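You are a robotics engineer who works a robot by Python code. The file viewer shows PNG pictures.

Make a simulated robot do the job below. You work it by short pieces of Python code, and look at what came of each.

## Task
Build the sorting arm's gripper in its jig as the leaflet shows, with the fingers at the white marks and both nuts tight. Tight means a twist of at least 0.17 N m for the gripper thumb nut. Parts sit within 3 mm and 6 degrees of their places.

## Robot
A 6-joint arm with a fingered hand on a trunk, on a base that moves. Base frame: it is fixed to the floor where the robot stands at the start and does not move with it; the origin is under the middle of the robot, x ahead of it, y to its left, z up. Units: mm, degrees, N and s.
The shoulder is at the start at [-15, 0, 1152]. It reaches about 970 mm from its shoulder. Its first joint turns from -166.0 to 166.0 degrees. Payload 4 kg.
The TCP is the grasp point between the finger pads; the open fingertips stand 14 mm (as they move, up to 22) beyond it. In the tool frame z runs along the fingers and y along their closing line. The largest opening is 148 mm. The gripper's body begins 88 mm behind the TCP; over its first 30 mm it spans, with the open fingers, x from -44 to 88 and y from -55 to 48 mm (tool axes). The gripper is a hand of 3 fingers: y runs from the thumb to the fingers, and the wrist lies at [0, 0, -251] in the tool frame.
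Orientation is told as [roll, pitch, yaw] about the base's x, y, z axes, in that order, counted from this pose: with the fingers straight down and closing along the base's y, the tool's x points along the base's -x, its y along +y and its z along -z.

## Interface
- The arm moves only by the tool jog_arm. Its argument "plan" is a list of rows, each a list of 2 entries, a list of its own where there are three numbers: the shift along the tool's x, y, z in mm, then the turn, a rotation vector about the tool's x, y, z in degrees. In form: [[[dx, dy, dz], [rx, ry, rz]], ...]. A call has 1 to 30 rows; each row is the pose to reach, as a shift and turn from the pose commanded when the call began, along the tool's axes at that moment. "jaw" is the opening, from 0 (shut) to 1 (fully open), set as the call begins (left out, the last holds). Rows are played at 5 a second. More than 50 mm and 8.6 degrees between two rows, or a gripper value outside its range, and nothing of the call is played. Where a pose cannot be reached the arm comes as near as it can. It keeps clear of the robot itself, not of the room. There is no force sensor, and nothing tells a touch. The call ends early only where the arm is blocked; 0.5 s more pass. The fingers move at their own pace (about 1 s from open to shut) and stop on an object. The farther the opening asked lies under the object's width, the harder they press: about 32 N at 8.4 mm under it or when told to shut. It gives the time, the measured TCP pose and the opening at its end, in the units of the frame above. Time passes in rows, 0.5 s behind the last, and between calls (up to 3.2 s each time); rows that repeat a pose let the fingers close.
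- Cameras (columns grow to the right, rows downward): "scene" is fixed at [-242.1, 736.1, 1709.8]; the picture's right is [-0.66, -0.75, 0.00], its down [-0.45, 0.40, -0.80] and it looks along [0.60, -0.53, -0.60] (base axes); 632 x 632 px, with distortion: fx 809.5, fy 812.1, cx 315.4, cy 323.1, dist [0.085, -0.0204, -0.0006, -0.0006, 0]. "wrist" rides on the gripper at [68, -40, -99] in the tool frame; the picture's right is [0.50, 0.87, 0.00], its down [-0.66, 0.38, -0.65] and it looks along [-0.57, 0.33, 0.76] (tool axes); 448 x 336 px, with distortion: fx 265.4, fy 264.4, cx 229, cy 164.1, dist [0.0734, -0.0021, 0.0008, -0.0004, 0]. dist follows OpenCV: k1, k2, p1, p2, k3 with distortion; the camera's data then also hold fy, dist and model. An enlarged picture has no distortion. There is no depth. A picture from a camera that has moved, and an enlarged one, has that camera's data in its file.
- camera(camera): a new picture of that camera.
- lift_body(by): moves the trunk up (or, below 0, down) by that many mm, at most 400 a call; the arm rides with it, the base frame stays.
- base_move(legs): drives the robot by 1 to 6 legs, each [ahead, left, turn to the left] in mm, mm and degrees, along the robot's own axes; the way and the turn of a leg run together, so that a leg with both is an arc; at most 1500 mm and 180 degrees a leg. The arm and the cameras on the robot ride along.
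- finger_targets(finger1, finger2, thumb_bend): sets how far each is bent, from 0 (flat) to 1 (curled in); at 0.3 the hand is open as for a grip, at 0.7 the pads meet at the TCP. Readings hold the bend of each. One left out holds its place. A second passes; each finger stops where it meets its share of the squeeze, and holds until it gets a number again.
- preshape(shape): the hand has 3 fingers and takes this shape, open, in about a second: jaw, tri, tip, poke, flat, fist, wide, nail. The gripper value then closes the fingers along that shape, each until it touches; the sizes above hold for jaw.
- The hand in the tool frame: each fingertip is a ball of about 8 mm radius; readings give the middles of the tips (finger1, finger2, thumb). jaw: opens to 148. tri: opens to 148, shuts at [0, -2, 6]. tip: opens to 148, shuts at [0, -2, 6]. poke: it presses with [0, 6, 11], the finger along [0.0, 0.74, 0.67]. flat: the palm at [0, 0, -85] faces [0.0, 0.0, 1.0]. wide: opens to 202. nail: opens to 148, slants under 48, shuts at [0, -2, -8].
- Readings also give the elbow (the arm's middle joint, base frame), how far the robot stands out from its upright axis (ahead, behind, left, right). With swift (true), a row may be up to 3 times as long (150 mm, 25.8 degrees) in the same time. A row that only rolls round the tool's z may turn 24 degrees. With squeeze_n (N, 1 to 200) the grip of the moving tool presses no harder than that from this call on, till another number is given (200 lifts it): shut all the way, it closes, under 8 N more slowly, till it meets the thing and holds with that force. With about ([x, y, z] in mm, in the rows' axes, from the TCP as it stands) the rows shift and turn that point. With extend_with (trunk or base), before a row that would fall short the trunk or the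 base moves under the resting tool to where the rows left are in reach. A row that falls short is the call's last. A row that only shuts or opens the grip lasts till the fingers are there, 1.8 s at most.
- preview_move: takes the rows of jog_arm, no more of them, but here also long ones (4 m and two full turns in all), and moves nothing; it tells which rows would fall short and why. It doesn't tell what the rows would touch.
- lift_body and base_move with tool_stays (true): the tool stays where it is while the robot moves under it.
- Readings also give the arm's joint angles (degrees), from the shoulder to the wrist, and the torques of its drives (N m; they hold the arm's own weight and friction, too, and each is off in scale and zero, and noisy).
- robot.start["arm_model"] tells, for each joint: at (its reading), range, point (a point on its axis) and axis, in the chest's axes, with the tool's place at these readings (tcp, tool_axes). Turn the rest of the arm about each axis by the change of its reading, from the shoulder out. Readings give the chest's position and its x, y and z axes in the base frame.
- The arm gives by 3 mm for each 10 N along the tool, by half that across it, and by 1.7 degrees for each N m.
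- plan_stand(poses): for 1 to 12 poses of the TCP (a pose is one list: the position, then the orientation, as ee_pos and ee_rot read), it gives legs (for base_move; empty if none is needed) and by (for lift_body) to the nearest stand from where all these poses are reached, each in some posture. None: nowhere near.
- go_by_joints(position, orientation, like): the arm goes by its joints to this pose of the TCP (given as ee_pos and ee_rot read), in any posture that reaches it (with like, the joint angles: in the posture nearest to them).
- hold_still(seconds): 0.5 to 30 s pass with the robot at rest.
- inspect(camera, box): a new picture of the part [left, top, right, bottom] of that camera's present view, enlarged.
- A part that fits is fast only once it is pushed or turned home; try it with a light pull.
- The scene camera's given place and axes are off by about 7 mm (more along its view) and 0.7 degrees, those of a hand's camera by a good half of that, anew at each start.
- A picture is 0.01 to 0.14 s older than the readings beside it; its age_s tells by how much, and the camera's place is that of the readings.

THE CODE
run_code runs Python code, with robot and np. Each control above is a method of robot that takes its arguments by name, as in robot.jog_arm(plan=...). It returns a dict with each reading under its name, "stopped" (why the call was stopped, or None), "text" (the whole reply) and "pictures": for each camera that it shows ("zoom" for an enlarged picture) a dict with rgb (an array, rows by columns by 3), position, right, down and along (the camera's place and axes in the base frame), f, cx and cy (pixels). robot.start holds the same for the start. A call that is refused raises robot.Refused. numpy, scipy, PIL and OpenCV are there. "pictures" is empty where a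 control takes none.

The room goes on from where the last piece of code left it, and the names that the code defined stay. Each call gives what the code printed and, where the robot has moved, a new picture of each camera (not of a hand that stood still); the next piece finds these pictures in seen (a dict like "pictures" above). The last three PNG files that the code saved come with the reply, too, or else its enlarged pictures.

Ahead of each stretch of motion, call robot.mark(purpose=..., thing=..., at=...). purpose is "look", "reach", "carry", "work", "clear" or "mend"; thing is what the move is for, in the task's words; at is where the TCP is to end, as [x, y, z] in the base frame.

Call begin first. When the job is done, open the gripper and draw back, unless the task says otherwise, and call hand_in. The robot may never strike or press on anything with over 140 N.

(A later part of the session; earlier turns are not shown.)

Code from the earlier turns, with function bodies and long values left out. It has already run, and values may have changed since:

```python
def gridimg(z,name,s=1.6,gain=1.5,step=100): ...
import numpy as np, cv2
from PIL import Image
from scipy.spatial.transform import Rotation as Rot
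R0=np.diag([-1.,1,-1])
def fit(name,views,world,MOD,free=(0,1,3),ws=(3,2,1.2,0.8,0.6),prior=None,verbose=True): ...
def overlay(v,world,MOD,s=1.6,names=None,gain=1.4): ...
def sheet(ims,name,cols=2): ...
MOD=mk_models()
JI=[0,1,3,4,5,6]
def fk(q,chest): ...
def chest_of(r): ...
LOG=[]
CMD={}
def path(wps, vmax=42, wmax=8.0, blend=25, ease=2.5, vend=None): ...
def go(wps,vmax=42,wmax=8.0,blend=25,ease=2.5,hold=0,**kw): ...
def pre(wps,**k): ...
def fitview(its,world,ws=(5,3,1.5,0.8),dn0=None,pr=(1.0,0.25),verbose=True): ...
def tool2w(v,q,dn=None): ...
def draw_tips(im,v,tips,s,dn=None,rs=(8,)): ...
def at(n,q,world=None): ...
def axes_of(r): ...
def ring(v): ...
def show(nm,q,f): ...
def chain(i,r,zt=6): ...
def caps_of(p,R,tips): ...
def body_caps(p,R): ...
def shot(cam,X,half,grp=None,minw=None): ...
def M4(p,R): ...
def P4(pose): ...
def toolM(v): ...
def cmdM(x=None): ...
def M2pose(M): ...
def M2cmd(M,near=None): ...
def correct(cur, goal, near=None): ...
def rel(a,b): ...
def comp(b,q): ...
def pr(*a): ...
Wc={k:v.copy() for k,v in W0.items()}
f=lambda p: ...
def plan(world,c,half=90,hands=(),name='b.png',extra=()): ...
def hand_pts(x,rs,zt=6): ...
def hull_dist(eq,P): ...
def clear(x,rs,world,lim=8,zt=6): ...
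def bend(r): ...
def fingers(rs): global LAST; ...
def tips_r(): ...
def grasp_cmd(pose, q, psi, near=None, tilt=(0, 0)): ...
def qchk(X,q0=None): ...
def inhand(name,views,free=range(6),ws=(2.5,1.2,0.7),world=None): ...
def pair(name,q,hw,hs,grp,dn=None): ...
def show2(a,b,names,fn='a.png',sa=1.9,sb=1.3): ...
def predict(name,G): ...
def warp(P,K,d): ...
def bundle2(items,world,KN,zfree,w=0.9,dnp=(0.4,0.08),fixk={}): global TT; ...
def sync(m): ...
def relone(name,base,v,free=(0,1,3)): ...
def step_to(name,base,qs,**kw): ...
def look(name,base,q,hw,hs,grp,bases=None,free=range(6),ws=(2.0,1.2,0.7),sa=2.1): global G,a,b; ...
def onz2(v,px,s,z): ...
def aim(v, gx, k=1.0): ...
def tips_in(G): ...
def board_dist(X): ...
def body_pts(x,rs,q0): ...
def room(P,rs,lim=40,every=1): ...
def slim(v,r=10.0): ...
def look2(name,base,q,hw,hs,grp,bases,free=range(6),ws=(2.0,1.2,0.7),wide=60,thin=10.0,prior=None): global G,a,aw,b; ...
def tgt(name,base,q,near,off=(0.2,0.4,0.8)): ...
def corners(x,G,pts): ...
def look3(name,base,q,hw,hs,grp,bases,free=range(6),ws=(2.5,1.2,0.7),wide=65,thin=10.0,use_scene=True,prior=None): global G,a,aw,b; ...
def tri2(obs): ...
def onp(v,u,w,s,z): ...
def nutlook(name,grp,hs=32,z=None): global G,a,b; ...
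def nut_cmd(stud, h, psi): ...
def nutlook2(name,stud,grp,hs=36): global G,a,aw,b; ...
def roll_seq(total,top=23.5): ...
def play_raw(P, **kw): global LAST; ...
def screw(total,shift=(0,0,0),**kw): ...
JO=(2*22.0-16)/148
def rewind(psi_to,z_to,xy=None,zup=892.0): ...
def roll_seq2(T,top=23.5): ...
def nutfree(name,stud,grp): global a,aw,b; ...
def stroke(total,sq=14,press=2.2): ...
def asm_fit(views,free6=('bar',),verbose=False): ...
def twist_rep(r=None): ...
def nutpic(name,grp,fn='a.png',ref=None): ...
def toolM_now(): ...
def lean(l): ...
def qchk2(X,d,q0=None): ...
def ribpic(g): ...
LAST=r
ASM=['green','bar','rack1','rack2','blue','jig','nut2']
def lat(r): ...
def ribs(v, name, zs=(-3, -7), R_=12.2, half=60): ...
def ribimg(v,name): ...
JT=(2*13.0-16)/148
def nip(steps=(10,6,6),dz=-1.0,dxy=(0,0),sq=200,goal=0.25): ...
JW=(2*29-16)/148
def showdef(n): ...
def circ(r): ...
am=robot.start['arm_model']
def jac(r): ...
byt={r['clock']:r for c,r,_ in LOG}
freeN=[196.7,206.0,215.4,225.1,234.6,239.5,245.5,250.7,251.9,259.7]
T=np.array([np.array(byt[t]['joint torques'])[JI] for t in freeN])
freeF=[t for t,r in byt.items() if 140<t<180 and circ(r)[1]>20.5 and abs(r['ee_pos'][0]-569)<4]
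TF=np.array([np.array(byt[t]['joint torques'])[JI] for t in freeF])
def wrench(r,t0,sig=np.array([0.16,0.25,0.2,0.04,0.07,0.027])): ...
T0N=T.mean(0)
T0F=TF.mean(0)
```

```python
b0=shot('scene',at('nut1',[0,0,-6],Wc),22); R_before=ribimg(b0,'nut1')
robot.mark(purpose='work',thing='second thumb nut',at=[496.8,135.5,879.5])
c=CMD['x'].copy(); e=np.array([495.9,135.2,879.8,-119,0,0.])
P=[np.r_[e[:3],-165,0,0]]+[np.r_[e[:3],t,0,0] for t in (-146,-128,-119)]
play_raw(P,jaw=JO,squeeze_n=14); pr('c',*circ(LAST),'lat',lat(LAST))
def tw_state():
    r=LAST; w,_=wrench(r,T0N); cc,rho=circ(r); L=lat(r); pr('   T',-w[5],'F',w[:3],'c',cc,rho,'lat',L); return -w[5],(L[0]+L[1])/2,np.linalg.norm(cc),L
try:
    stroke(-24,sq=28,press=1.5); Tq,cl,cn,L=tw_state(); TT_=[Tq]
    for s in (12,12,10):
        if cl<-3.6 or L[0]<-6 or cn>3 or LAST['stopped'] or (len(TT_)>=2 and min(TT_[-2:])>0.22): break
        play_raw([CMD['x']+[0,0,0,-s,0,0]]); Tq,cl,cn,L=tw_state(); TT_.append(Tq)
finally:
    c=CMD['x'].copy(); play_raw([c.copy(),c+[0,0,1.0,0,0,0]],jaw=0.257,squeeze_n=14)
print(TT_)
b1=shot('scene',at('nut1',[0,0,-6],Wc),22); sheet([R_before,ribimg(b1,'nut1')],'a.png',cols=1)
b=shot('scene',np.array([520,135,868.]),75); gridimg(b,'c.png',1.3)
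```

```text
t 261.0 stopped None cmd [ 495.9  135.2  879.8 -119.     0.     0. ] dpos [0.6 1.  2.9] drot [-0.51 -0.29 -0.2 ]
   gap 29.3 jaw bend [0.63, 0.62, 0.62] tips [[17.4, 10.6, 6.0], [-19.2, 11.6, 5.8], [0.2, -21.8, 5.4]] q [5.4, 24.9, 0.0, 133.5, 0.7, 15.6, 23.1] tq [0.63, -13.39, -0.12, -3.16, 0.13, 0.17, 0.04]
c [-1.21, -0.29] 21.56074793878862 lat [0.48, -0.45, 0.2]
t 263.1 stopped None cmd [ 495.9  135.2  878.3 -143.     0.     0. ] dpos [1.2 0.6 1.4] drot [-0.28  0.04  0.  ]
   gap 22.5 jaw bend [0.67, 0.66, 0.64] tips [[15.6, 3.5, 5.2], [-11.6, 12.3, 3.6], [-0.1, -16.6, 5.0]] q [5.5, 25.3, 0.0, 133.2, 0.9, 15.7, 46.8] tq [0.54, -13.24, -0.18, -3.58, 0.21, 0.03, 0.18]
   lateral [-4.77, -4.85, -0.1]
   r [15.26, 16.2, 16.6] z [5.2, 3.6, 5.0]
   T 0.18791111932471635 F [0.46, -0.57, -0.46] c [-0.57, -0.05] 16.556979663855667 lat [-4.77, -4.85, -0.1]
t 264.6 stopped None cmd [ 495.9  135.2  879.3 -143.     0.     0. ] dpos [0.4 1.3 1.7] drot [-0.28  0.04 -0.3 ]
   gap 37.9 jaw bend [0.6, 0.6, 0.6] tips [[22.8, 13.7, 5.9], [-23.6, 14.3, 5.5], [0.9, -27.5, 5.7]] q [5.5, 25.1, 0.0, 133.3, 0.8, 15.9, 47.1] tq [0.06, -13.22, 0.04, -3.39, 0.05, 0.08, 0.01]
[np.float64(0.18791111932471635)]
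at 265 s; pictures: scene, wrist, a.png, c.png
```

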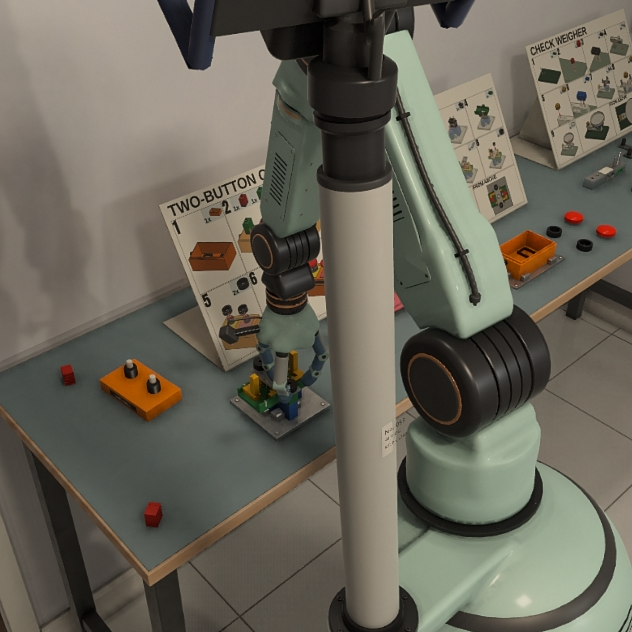

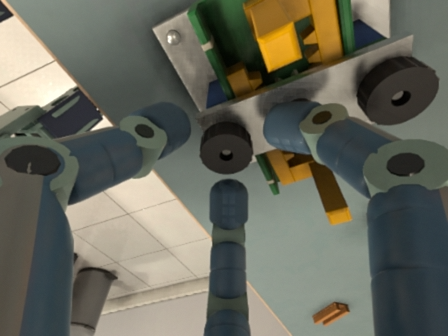

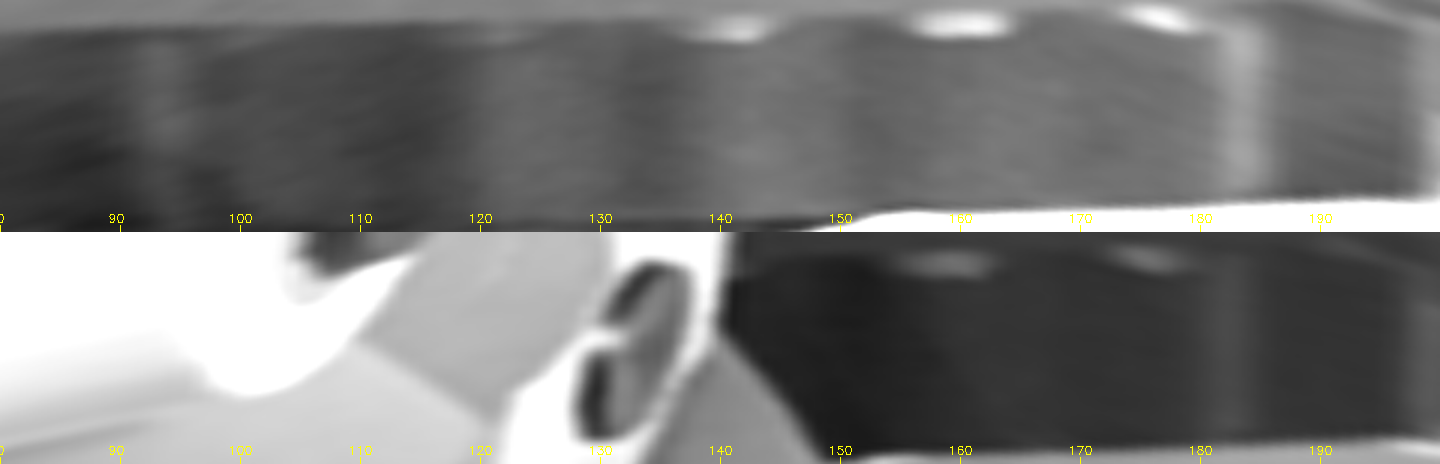

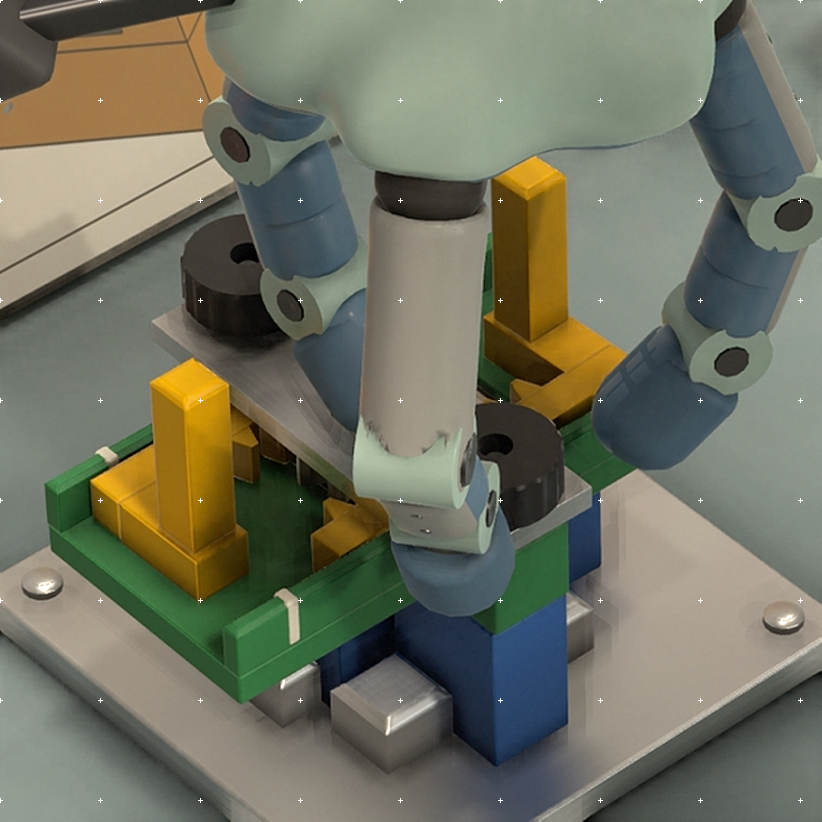

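```python
robot.mark(purpose='work',thing='second thumb nut',at=[496.8,135.8,879.5])
c=CMD['x'].copy(); TT_=[]
try:
    play_raw([c.copy(),c+[0,0,-0.4,0,0,0],c+[0,0,-0.8,0,0,0],c+[0,0,-1,0,0,0],c+[0,0,-1,-3,0,0],c+[0,0,-1,-8,0,0]],jaw=0.0,squeeze_n=31)
    Tq,cl,cn,L=tw_state(); TT_.append(Tq)
    for s in (5,5,5):
        if cl<-3.6 or L[0]<-6 or cn>3 or LAST['stopped'] or (len(TT_)>=2 and min(TT_[-2:])>0.22): break
        play_raw([CMD['x']+[0,0,0,-s,0,0]]); Tq,cl,cn,L=tw_state(); TT_.append(Tq)
finally:
    c=CMD['x'].copy(); play_raw([c.copy(),c+[0,0,1.0,0,0,0]],jaw=0.257,squeeze_n=14)
print(np.round(TT_,3))
b1=shot('scene',at('nut1',[0,0,-6],Wc),22); sheet([R_before,ribimg(b1,'nut1')],'a.png',cols=1)
b=shot('scene',np.array([520,135,868.]),75); gridimg(b,'c.png',1.3)
```

```text
t 267.0 stopped None cmd [ 495.9  135.2  878.3 -151.     0.     0. ] dpos [-0.6 -0.5  2.1] drot [-0.18  0.13 -0.2 ]
   gap 20.8 jaw bend [0.66, 0.66, 0.64] tips [[16.5, 6.2, 5.1], [-12.3, 10.2, 4.9], [-0.7, -16.0, 5.5]] q [5.6, 25.3, 0.0, 133.3, 1.1, 15.8, 54.8] tq [0.81, -14.17, -0.04, -4.82, 0.21, -0.59, 0.07]
   T 0.11329899111831652 F [2.59, -1.18, 0.16] c [1.02, 0.43] 16.519694070716064 lat [-2.88, -2.68, -0.7]
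t 267.7 stopped None cmd [ 495.9  135.2  878.3 -156.     0.     0. ] dpos [-0.8 -0.5  2.3] drot [-0.13  0.05 -0.1 ]
   gap 20.6 jaw bend [0.65, 0.66, 0.64] tips [[17.0, 5.7, 4.4], [-12.3, 10.2, 4.9], [-0.7, -16.0, 5.5]] q [5.7, 25.3, 0.0, 133.3, 1.4, 15.8, 59.2] tq [0.88, -13.99, 0.0, -4.64, 0.23, -0.63, 0.18]
   T 0.20361006981699523 F [2.52, -1.4, -0.52] c [1.21, 0.51] 16.62242198990485 lat [-3.56, -2.68, -0.7]
t 268.2 stopped None cmd [ 495.9  135.2  878.3 -161.     0.     0. ] dpos [-0.5 -0.4  2.4] drot [-0.13  0.06  0.4 ]
   gap 20.7 jaw bend [0.65, 0.66, 0.64] tips [[16.5, 5.8, 5.4], [-12.3, 10.2, 4.9], [-0.7, -16.0, 5.5]] q [5.7, 25.2, 0.0, 133.3, 1.7, 15.8, 63.5] tq [1.19, -14.26, 0.01, -4.22, 0.32, -0.57, 0.16]
   T 0.218350174937051 F [1.83, -1.63, 0.26] c [0.94, 0.39] 16.474700928081944 lat [-3.23, -2.68, -0.7]
t 268.7 stopped None cmd [ 495.9  135.2  878.3 -166.     0.     0. ] dpos [-0.3 -0.2  2.2] drot [-0.12  0.07  0.5 ]
   gap 20.7 jaw bend [0.65, 0.66, 0.64] tips [[15.6, 8.2, 5.6], [-13.7, 9.1, 5.5], [-0.7, -16.0, 5.5]] q [5.7, 25.2, 0.0, 133.4, 1.9, 15.6, 68.2] tq [0.51, -13.91, 0.05, -3.32, 0.34, -0.18, 0.17]
   T 0.20558929272251966 F [0.39, -0.06, 0.4] c [0.7, 0.64] 16.70286269938445 lat [-0.7, -1.03, -0.7]
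t 270.4 stopped None cmd [ 495.9  135.2  879.3 -166.     0.     0. ] dpos [3.1 0.1 4. ] drot [-0.41 -0.82 -0.3 ]
   gap 39.8 jaw bend [0.56, 0.6, 0.6] tips [[29.7, 15.0, 7.3], [-23.6, 12.6, 5.9], [-0.2, -27.0, 5.9]] q [5.5, 24.7, 0.0, 133.6, 0.9, 15.2, 70.1] tq [0.78, -10.54, -0.11, -0.92, 0.12, 1.14, -0.02]
[0.1 0.2 0.2 0.2]
at 270 s; pictures: scene, wrist, a.png, c.png
```

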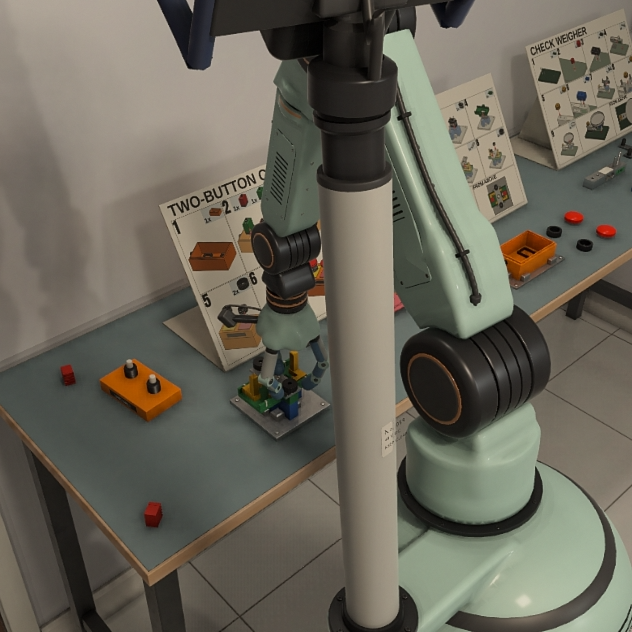

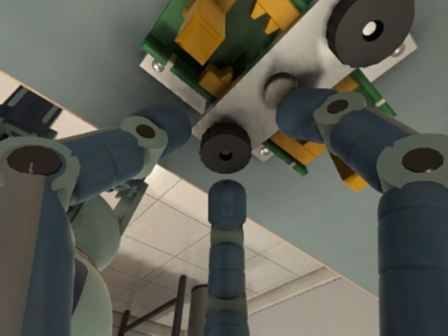

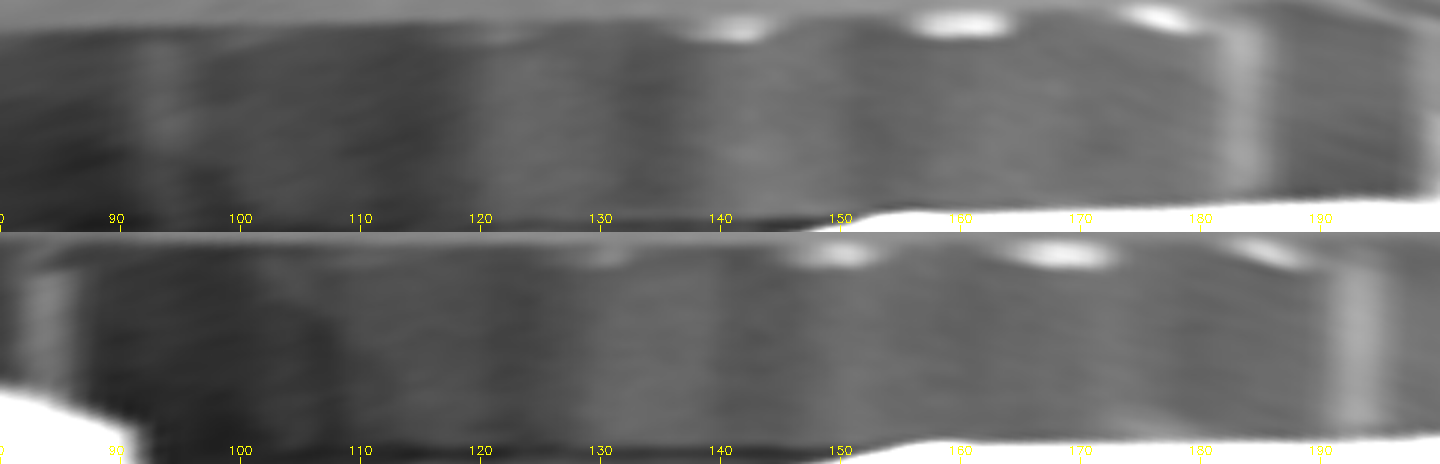

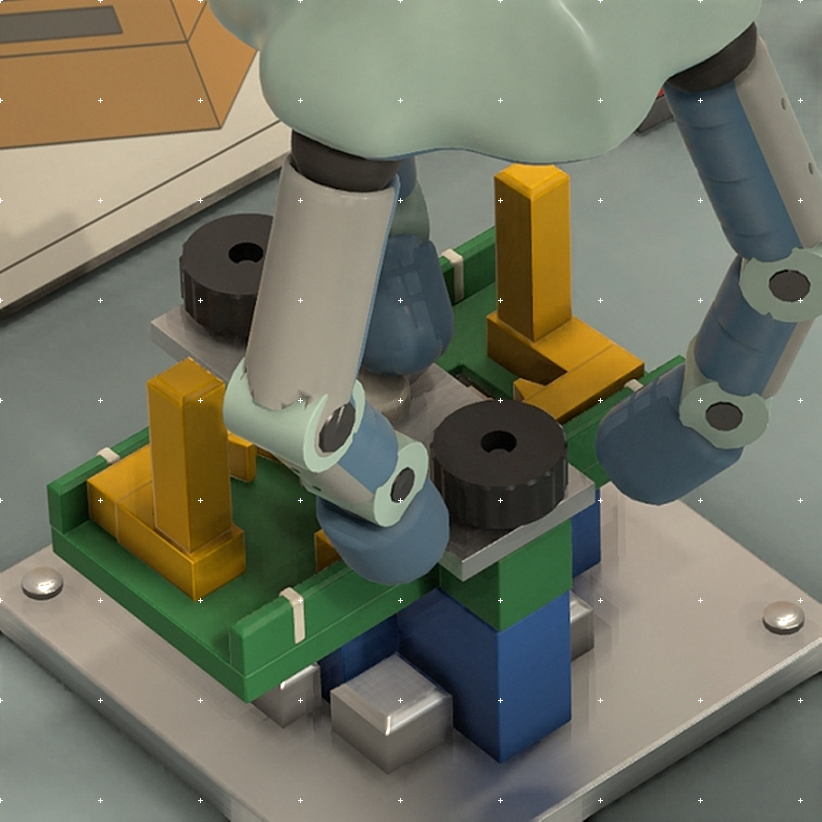

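```python
w,s_=wrench(LAST,T0N); pr('wrench',w)
r=robot.camera(camera='wrist'); print(r['text'][:900])
a=shot('wrist',np.array([528,130,872.]),30); b=shot('scene',np.array([530,132,872.]),30)
gridimg(a,'a.png',1.6); gridimg(b,'b.png',1.4)
print([ (np.round(h,1)) for h in [np.array(MOD['pinion'].hulls[0])[:0]]])
P,_=MOD['pinion'].samples(np.array([0,0,1e3])); print(P[:,2].max(),Wc['pinion'])
```

```text
wrench [-3.49, -0.79, -4.54, 0.13, 0.14, -0.03]
taken
[array([], shape=(0, 4), dtype=float64)]
18.3 [533.4 135.8 849.2 146.    0.    0. ]
at 270 s; pictures: a.png, b.png
```

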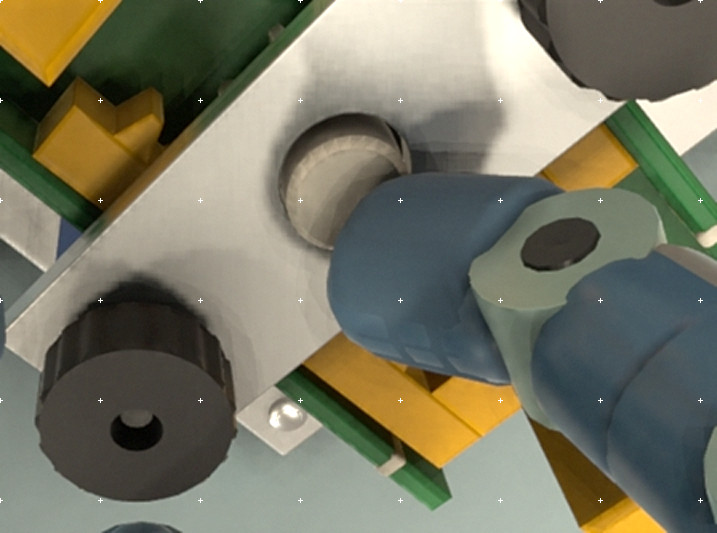

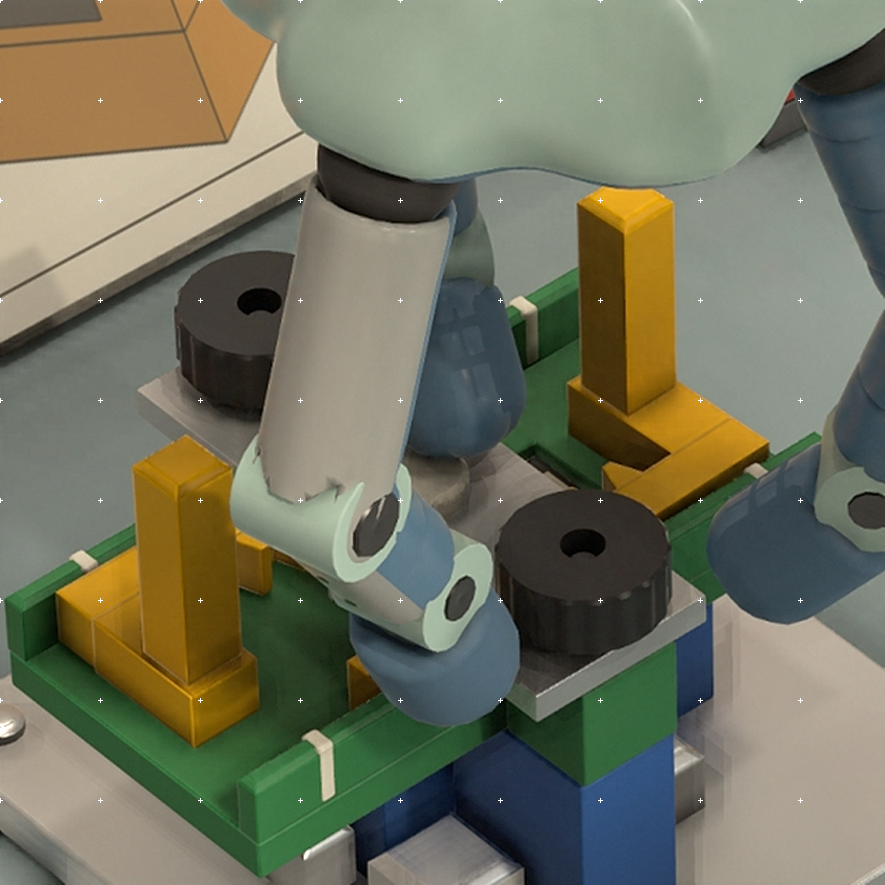

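```python
R_mid=ribimg(b1,'nut1')
robot.mark(purpose='work',thing='second thumb nut',at=[496.8,135.6,879.5])
xy=[496.1,135.1]
P=[np.r_[xy,884,-166,0,0],np.r_[xy,886,-160,0,0],np.r_[xy,886,-142,0,0],np.r_[xy,886,-126,0,0],np.r_[xy,882,-120,0,0],np.r_[xy,879.3,-119,0,0]]
play_raw(P,jaw=0.22,squeeze_n=14); pr('c',*circ(LAST),'lat',lat(LAST),'wrench',wrench(LAST,T0N)[0])
c=CMD['x'].copy(); TT_=[]; Q6=[]
if abs(wrench(LAST,T0N)[0][2])<3:
  try:
    play_raw([c.copy(),c+[0,0,-0.4,0,0,0],c+[0,0,-0.8,0,0,0],c+[0,0,-1,0,0,0],c+[0,0,-1,-3,0,0],c+[0,0,-1,-8,0,0],c+[0,0,-1,-12,0,0]],jaw=0.0,squeeze_n=31)
    Tq,cl,cn,L=tw_state(); Q6.append(LAST['joint torques'][-1])
    for s in (8,8,8,8,8):
        if cl<-4.6 or L[0]<-6.5 or cn>3 or LAST['stopped'] or (len(Q6)>=3 and np.mean(Q6[-3:])>0.225): break
        play_raw([CMD['x']+[0,0,0,-s/2,0,0],CMD['x']+[0,0,0,-s,0,0]]); Tq,cl,cn,L=tw_state(); Q6.append(LAST['joint torques'][-1])
  finally:
    c=CMD['x'].copy(); play_raw([c.copy(),c+[0,0,3.0,0,0,0]],jaw=0.21,squeeze_n=14)
print(Q6); pr('wrench',wrench(LAST,T0N)[0])
b2=shot('scene',at('nut1',[0,0,-6],Wc),22); sheet([R_mid,ribimg(b2,'nut1')],'a.png',cols=1)
b=shot('scene',np.array([520,135,868.]),75); gridimg(b,'c.png',1.3)
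```

```text
t 272.1 stopped None cmd [ 496.1  135.1  879.3 -119.     0.     0. ] dpos [1.3 0.7 1.6] drot [-0.41 -0.12 -0.3 ]
   gap 31.7 jaw bend [0.61, 0.62, 0.62] tips [[20.9, 11.6, 5.9], [-20.9, 12.4, 4.9], [-0.2, -23.9, 6.2]] q [5.5, 25.1, 0.0, 133.4, 0.4, 15.6, 23.7] tq [0.37, -13.85, -0.11, -3.12, 0.1, 0.02, 0.05]
c [-0.23, 0.14] 24.036656167193406 lat [-0.4, -0.29, -0.2] wrench [-0.23, -0.37, 0.93, 0.0, -0.02, -0.06]
t 274.6 stopped None cmd [ 496.1  135.1  878.3 -131.     0.     0. ] dpos [-0.3 -0.2  1.3] drot [-0.42 -0.03 -0.3 ]
   gap 19.4 jaw bend [0.66, 0.66, 0.65] tips [[16.5, 5.2, 6.0], [-12.7, 11.0, 4.5], [0.1, -15.4, 4.8]] q [5.5, 25.2, 0.0, 133.5, 0.6, 15.5, 35.4] tq [0.96, -13.78, -0.08, -4.62, 0.16, -0.57, 0.1]
   T 0.1315144308893441 F [2.44, -1.69, -0.87] c [0.51, 1.1] 16.506882687682214 lat [-3.75, -3.18, 0.1]
t 275.5 stopped None cmd [ 496.1  135.1  878.3 -139.     0.     0. ] dpos [-0.6  0.7  2.9] drot [-0.15 -0.13  0.3 ]
   gap 19.4 jaw bend [0.65, 0.66, 0.65] tips [[16.5, 5.2, 6.0], [-11.8, 11.6, 5.0], [0.1, -15.4, 4.8]] q [5.5, 25.1, 0.0, 133.4, 1.3, 15.8, 42.1] tq [0.7, -13.93, -0.07, -5.09, 0.26, -0.86, 0.27]
   T 0.2716315908033202 F [3.51, -1.14, -1.37] c [0.67, 0.97] 16.383832155546795 lat [-3.75, -4.15, 0.1]
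t 276.4 stopped None cmd [ 496.1  135.1  878.3 -147.     0.     0. ] dpos [0.5 1.3 1.9] drot [-0.08 -0.05  0.4 ]
   gap 19.5 jaw bend [0.66, 0.66, 0.65] tips [[16.1, 5.8, 5.5], [-14.3, 9.0, 4.1], [0.1, -15.4, 4.8]] q [5.7, 25.3, 0.0, 133.3, 1.9, 15.7, 49.3] tq [1.74, -13.13, 0.05, -4.62, 0.21, -0.78, 0.31]
   T 0.32996876164760497 F [2.9, -3.44, -3.28] c [0.24, 1.13] 16.532517220101447 lat [-3.03, -0.64, 0.1]
t 277.9 stopped None cmd [ 496.1  135.1  881.3 -147.     0.     0. ] dpos [0.1 0.5 1.3] drot [-0.14  0.03 -0.1 ]
   gap 31.2 jaw bend [0.62, 0.62, 0.62] tips [[20.1, 10.5, 5.5], [-19.9, 12.7, 6.2], [0.0, -22.6, 5.4]] q [5.6, 24.7, 0.0, 133.4, 1.7, 16.1, 50.1] tq [0.12, -12.88, 0.07, -3.4, 0.1, 0.1, -0.05]
[0.1, 0.27, 0.31]
wrench [0.35, 0.2, -1.24, 0.06, 0.09, 0.03]
at 278 s; pictures: scene, wrist, a.png, c.png
```

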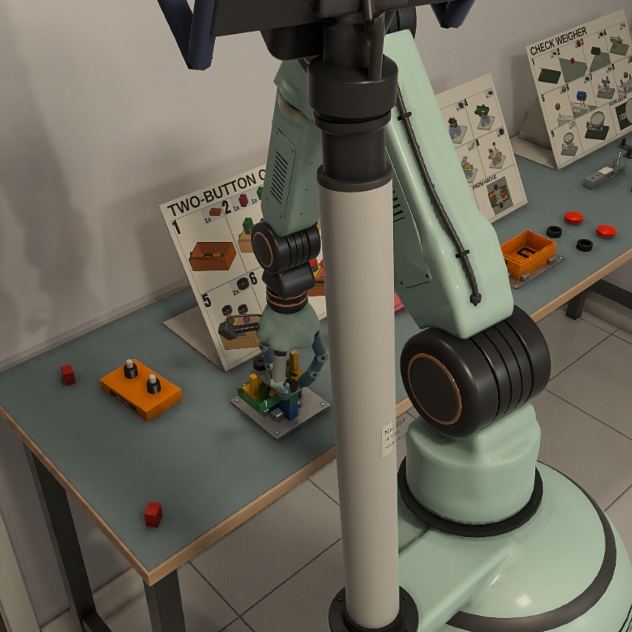

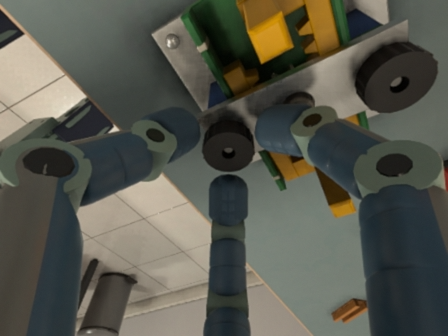

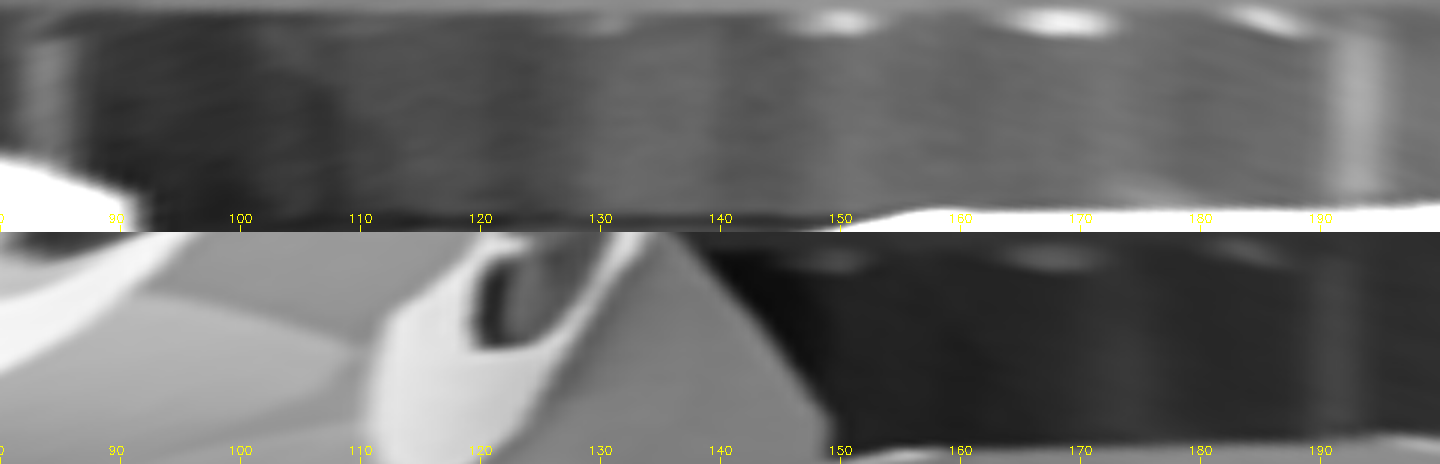

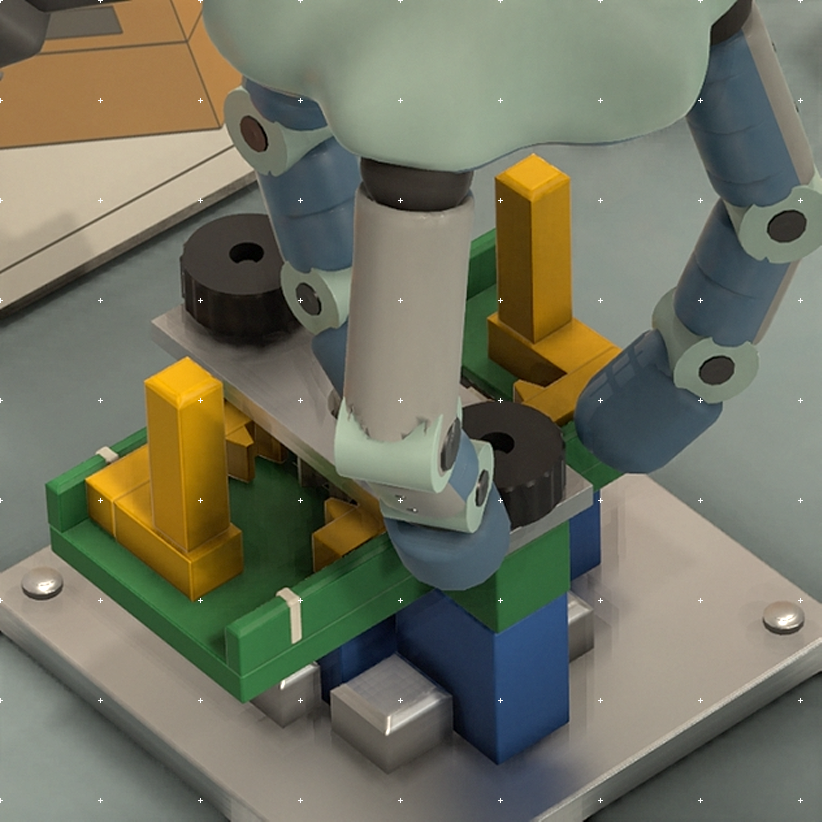

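```python
def ext(n):
    P=np.vstack([MOD[n].samples(np.array(c,float))[0] for c in ([0,0,1e3],[1e3,500,300],[-1e3,-500,300])]); return P.min(0).round(1).tolist(),P.max(0).round(1).tolist()
for n in MOD: print(n,ext(n))
def hullbox(n):
    from scipy.spatial import HalfspaceIntersection
    from scipy.optimize import linprog
    out=[]
    for eq in MOD[n].hulls:
        eq=np.array(eq); lo=[linprog(np.eye(3)[k],A_ub=eq[:,:3],b_ub=-eq[:,3],bounds=[(None,None)]*3).fun for k in range(3)]; hi=[-linprog(-np.eye(3)[k],A_ub=eq[:,:3],b_ub=-eq[:,3],bounds=[(None,None)]*3).fun for k in range(3)]
        out.append((np.round(lo,1).tolist(),np.round(hi,1).tolist()))
    return out
for n in ('jig','blue','green','rack1','pad1'):
    print(n); [print('  ',h) for h in hullbox(n)[:12]]
b=shot('scene',np.array([532,135,855.]),70); aw=shot('wrist',np.array([525,135,860.]),75,'g96'); slim(aw,11); slim(b,11)
fitview([(aw,ASM)],Wc,ws=(2.5,1.2,0.7),pr=(1.2,0.1))
asm_fit([b,aw])
Image.fromarray(overlay(b,Wc,MOD,1.4,ASM+['rack1','rack2'])).save('a.png'); Image.fromarray(overlay(aw,Wc,MOD,2.0,ASM+['rack1','rack2'])).save('b.png')
p1=shot('scene',at('pad1',[2,0,12],Wc),24); p2=shot('scene',at('pad2',[2,0,12],Wc),24)
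sheet([overlay(p1,Wc,MOD,1.0,['pad1'],gain=1.8),overlay(p2,Wc,MOD,1.0,['pad2'],gain=1.8)],'c.png')
```

```text
blue ([-21.9, -44.8, 0.0], [41.8, 44.8, 64.4])
servo ([-17.0, -9.9, 0.4], [36.9, 9.9, 44.8])
green ([-54.7, -44.7, 0.0], [54.7, 44.7, 16.8])
rack1 ([-6.0, -6.8, 0.0], [70.0, 23.5, 45.3])
rack2 ([-6.0, -6.8, 0.0], [70.0, 23.5, 45.3])
pad1 ([-8.3, -8.3, 0.0], [12.1, 8.3, 25.2])
pad2 ([-8.3, -8.3, 0.0], [12.1, 8.3, 25.2])
nut1 ([-11.9, -11.9, 0.0], [11.9, 11.9, 0.0])
nut2 ([-11.9, -11.9, 0.0], [11.9, 11.9, 0.0])
bar ([-15.7, -44.7, 0.0], [15.7, 44.7, 4.9])
pinion ([-14.7, -14.2, 0.0], [14.7, 14.2, 18.3])
jig ([-49.5, -59.6, -8.0], [65.6, 59.6, 9.7])
blue#j ([-21.9, -44.8, 0.0], [41.8, 44.8, 64.4])
servo#2 ([-17.0, -9.9, 0.4], [36.9, 9.9, 44.8])
servo#j ([-17.0, -9.9, 0.4], [36.9, 9.9, 44.8])
green#j ([-54.7, -44.7, 0.0], [54.7, 44.7, 16.8])
jig
   ([-49.5, -59.6, -8.0], [65.6, 59.6, -0.0])
   ([9.5, 16.7, 0.0], [25.3, 32.6, 10.5])
   ([9.5, 16.7, 10.0], [25.3, 32.6, 13.0])
   ([9.5, -32.6, 0.0], [25.3, -16.7, 10.5])
   ([9.5, -32.6, 10.0], [25.3, -16.7, 13.0])
   ([-25.3, 16.7, 0.0], [-9.5, 32.6, 10.5])
   ([-25.3, 16.7, 10.0], [-9.5, 32.6, 13.0])
   ([-25.3, -32.6, 0.0], [-9.5, -16.7, 10.5])
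   ([-25.3, -32.6, 10.0], [-9.5, -16.7, 13.0])
   ([-32.2, -9.8, 0.0], [-22.6, 9.8, 10.5])
   ([-32.2, -9.8, 10.0], [-22.6, 9.8, 13.0])
blue
   ([-21.9, -15.9, 0.0], [-10.4, 15.9, 29.3])
   ([30.4, -15.9, 0.0], [41.8, 15.9, 29.3])
   ([-21.9, 10.4, 0.0], [41.8, 15.9, 29.3])
   ([-21.9, -15.9, 0.0], [41.8, -10.4, 29.3])
   ([-21.9, -15.9, 0.0], [41.8, 15.9, 4.0])
   ([-8.9, 15.9, 0.0], [8.9, 44.8, 32.3])
   ([-2.9, 33.0, 32.3], [2.9, 38.9, 63.2])
   ([-8.9, -44.8, 0.0], [8.9, -15.9, 32.3])
   ([-2.9, -38.9, 32.3], [2.9, -33.0, 63.2])
green
   ([-54.7, -27.9, 0.0], [-10.5, 27.9, 6.5])
   ([30.6, -27.9, 0.0], [54.7, 27.9, 6.5])
   ([-54.7, 10.5, 0.0], [54.7, 27.9, 6.5])
   ([-54.7, -27.9, 0.0], [54.7, -10.5, 6.5])
   ([-54.7, 24.0, 0.0], [54.7, 27.9, 16.4])
   ([-8.9, 27.9, 0.0], [8.9, 44.7, 16.8])
   ([-54.7, -27.9, 0.0], [54.7, -24.0, 16.4])
   ([-8.9, -44.7, 0.0], [8.9, -27.9, 16.8])
rack1
   ([-6.0, 15.4, 0.0], [70.0, 23.5, 9.6])
   ([-6.0, -6.8, 0.0], [6.0, 23.5, 9.6])
   ([-5.0, -5.0, 9.6], [5.0, 5.0, 45.3])
   ([11.9, 10.4, 0.0], [17.1, 15.6, 9.6])
   ([19.8, 10.4, 0.0], [25.0, 15.6, 9.6])
   ([27.6, 10.4, 0.0], [32.8, 15.6, 9.6])
   ([35.5, 10.4, 0.0], [40.7, 15.6, 9.6])
   ([43.3, 10.4, 0.0], [48.5, 15.6, 9.6])
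   ([51.2, 10.4, 0.0], [56.4, 15.6, 9.6])
   ([59.0, 10.4, 0.0], [64.2, 15.6, 9.6])
pad1
   ([-8.3, -8.3, 0.0], [12.1, 8.3, 25.2])
   ([12.0, -8.3, 0.2], [13.5, 8.3, 25.0])
view offset [0.88, 0.34, 0.64, -0.02, -0.15, 0.14] [('green', 185, 0.38), ('bar', 154, 0.12), ('rack1', 80, 0.83), ('rack2', 108, 0.28), ('blue', 56, 0.18), ('jig', 93, 0.33), ('nut2', 118, 0.2)]
blue [533.19, 134.74, 809.53, -90.32, -0.24, -0.2] rel [0.46, 0.85, -32.88, -1.71, 0.5, 0.04]
green [532.6, 135.53, 842.41, -89.02, -0.29, 0.29] rel [0.0, 0.0, -0.0, 0.0, 0.0, 0.0]
bar [533.15, 135.51, 858.98, -89.83, -1.17, -0.18] rel [0.11, 0.47, 16.57, -0.81, 0.46, -0.89]
rack1 [535.26, 93.83, 848.86, 92.78, 0.37, 0.11] rel [41.77, 1.92, 6.25, -178.2, 0.19, 0.66]
rack2 [532.36, 178.1, 848.88, -89.5, 0.0, 0.0] rel [-42.54, 0.46, 6.69, -0.48, 0.3, 0.29]
at 278 s; pictures: a.png, b.png, c.png
```

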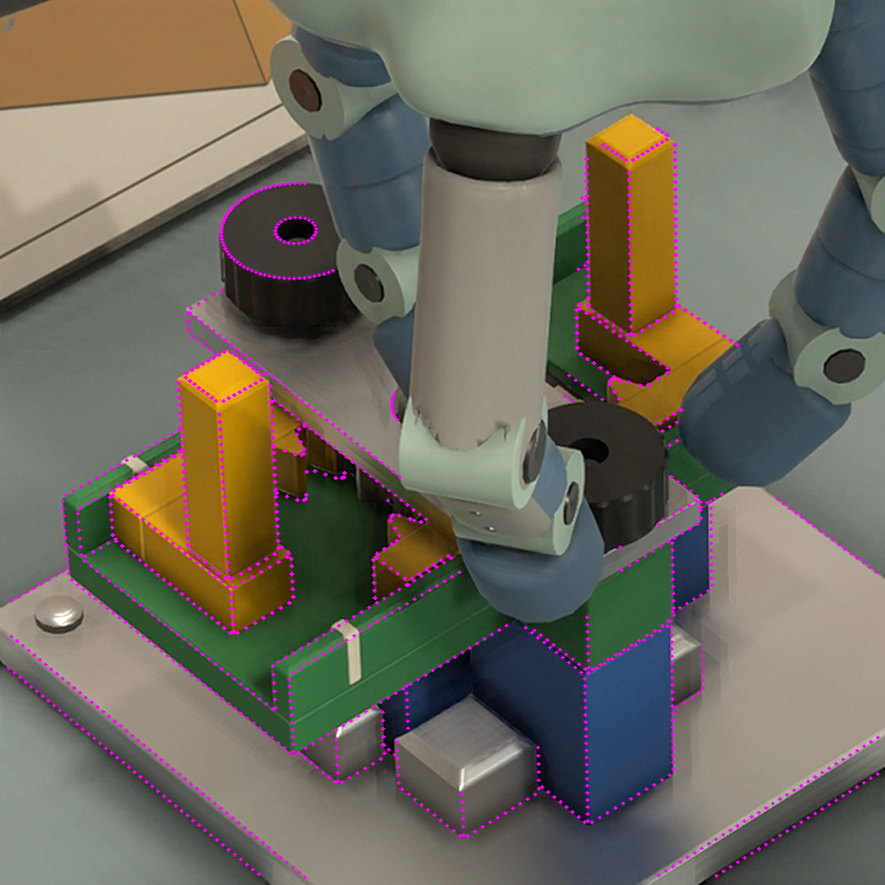

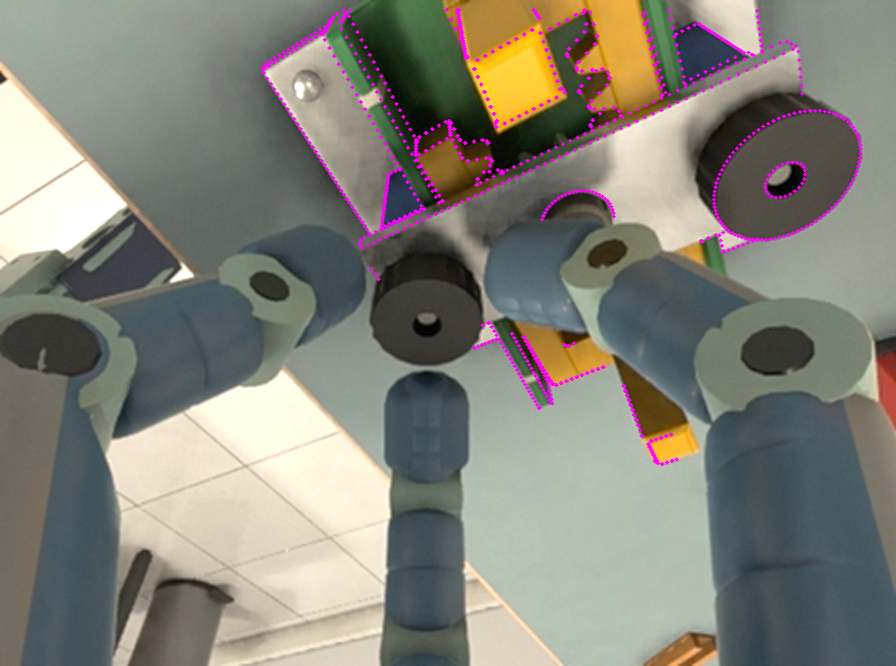

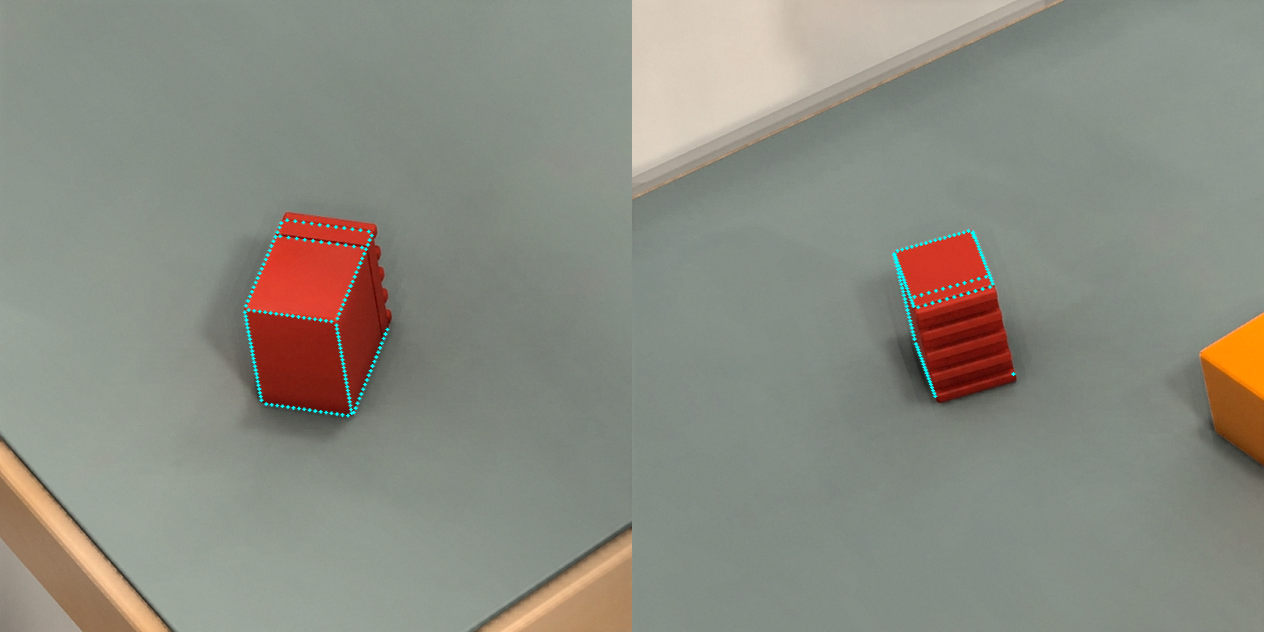

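```python
fit('pad1',[p1],Wc,MOD,free=(0,1,3)); fit('pad2',[p2],Wc,MOD,free=(0,1,3))
GQ1=[2.2,3.3,22.5]
gx=grasp_cmd(Wc['pad1'],GQ1,0,near=-60); pr(gx)
hov=gx+[-0.5,-0.5,3,0,0,0]
wps=[[496.1,135.1,922,-143],[490,215,925,-118],[hov[0],hov[1]-10,880,hov[3]-6],hov]
P=path(wps,vmax=44,wmax=8.2,blend=30)
print(len(P)); 
with np.printoptions(precision=1,suppress=True):
    Q=qchk(P)
    for x,q in zip(P,Q): print(x[:4],q,clear(x,[26]*3,{k:Wc[k] for k in ('rack1','rack2','bar','pad1','green')},lim=7))
pre(wps,vmax=44,wmax=8.2,blend=30)
```

```text
pad1 [467.1, 410.77, 800.93, -51.21, 0.0, 0.0] n 147 mad 0.041
pad2 [819.47, 352.31, 800.95, 164.68, 0.0, 0.0] n 120 mad 0.106
[471.05, 411.13, 823.43, -51.21, 0.0, 0.0]
15
[ 496.1  135.1  894.7 -145.7] [  6.   22.7 133.6   1.9  18.   48.    0. ] [('f1', {}), ('f2', {}), ('th', {})]
[ 495.5  142.6  917.7 -141.1] [  4.8  18.9 133.7   1.3  21.6  45.3   0. ] [('f1', {}), ('f2', {}), ('th', {})]
[ 493.7  166.1  923.2 -133.3] [  1.   17.8 134.2   0.3  22.2  42.3   0. ] [('f1', {}), ('f2', {}), ('th', {})]
[ 491.8  190.9  924.  -125.5] [ -3.1  17.6 134.4  -0.8  22.3  39.6   0. ] [('f1', {}), ('f2', {}), ('th', {})]
[ 489.7  215.5  922.9 -117.7] [ -7.2  17.8 134.4  -1.9  22.1  36.9   0. ] [('f1', {}), ('f2', {}), ('th', {})]
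[ 487.4  239.6  919.  -109.9] [-11.2  18.6 134.2  -3.   21.6  34.1   0. ] [('f1', {}), ('f2', {}), ('th', {})]
[ 484.9  263.4  913.3 -102.1] [-15.1  19.9 133.6  -4.2  21.   31.3   0. ] [('f1', {}), ('f2', {}), ('th', {})]
[482.4 287.2 907.5 -94.3] [-18.9  21.3 132.8  -5.3  20.5  28.3   0. ] [('f1', {}), ('f2', {}), ('th', {})]
[479.9 311.  901.7 -86.6] [-22.5  22.8 131.7  -6.4  20.3  25.1   0. ] [('f1', {}), ('f2', {}), ('th', {})]
[477.4 334.8 896.  -78.8] [-26.   24.4 130.3  -7.3  20.2  21.7   0. ] [('f1', {}), ('f2', {}), ('th', {})]
[475.  358.6 890.2 -71. ] [-29.4  26.1 128.7  -8.1  20.4  18.    0. ] [('f1', {}), ('f2', {}), ('th', {})]
[472.5 382.2 883.4 -63.2] [-32.5  28.1 126.7  -8.8  20.6  14.    0. ] [('f1', {}), ('f2', {}), ('th', {})]
[470.6 403.3 862.5 -55.4] [-35.   32.1 124.5 -10.2  19.   10.2   0. ] [('f1', {}), ('f2', {}), ('th', {})]
[470.6 408.8 836.3 -52.3] [-35.4  36.3 123.3 -12.1  16.1   9.4   0. ] [('f1', {'pad1': 4.9}), ('f2', {'pad1': 6.8}), ('th', {})]
[470.6 410.6 826.4 -51.2] [-35.6  37.8 122.7 -13.   15.1   9.3   0. ] [('f1', {'pad1': 6.0}), ('f2', {'pad1': 5.4}), ('th', {})]
15 rows; every row is in reach
fingertips at the last pose, as now bent (base frame): [[468.0, 433.0, 820.0], [494.0, 403.0, 820.0], [454.0, 396.0, 820.0]]
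at 278 s; pictures: scene, wrist
```

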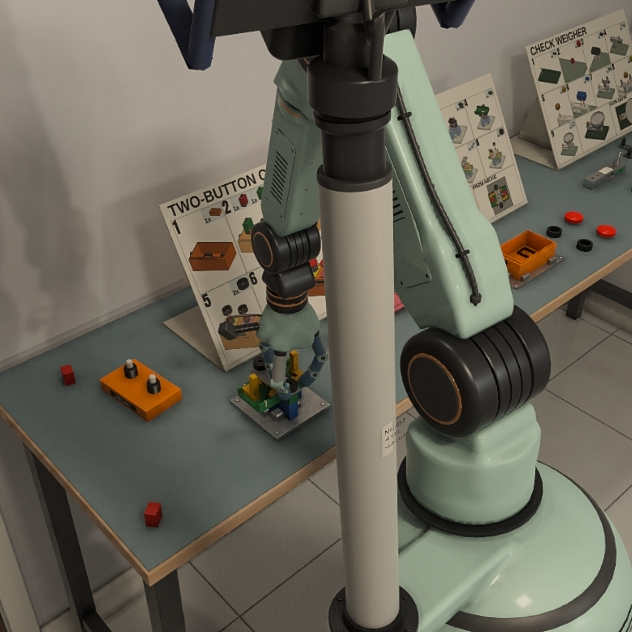

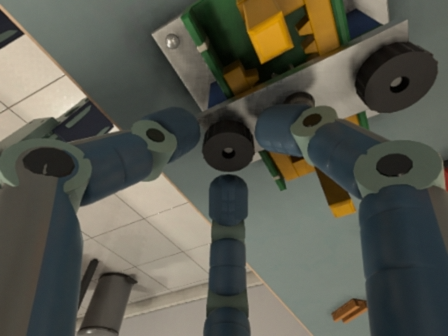

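```python
robot.mark(purpose='reach',thing='first finger pad',at=gx[:3].round(1).tolist())
wps=[[496.1,135.1,925,-143],[490,215,928,-118],[hov[0],hov[1]-6,872,hov[3]-5],hov]
go(wps,vmax=44,wmax=8.2,blend=30,jaw=0.28,squeeze_n=18)
a,b=pair('pad1',[2,0,14],30,36,'g97'); slim(a,9.5); slim(b,9.5)
w0=Wc['pad1'].copy()
fit('pad1',[a],Wc,MOD,free=(0,1,3),ws=(3,2,1.2,0.7)); pw=Wc['pad1'].copy()
pr('scene',w0,'wrist',pw,'tool',toolM(a)[:3,3])
Gw=np.linalg.inv(toolM(a))@P4(pw); pr('tool in part',M2pose(np.linalg.inv(Gw)@M4([0,0,0],R0))); tips_in(Gw)
show2(a,b,['pad1'],sa=2.0)
```

```text
t 281.3 stopped None cmd [470.55 410.63 826.43 -51.21   0.     0.  ] dpos [ 3.85 -0.63 -1.03] drot [-0.28  0.03 -0.29]
   gap 42.2 jaw bend [0.59, 0.59, 0.59] tips [[24.2, 13.8, 6.3], [-25.5, 14.5, 6.5], [0.0, -28.8, 6.2]] q [-35.6, 38.2, 0.0, 122.0, -13.2, 15.8, 9.9] tq [-0.76, -16.42, -0.09, -2.76, 0.06, -0.01, 0.03]
pad1 [466.73, 410.29, 800.93, -50.58, 0.0, 0.0] n 159 mad 0.092
scene [467.1, 410.77, 800.93, -51.21, 0.0, 0.0] wrist [466.73, 410.29, 800.93, -50.58, 0.0, 0.0] tool [472.48, 410.31, 825.91]
tool in part [3.63, 4.45, 24.99, -0.77, -0.1, -0.1]
tips in part [-20.37, 18.57, 18.62] [29.34, 18.6, 18.5] [3.25, -24.35, 18.84]
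at 281 s; pictures: scene, wrist, a.png
```

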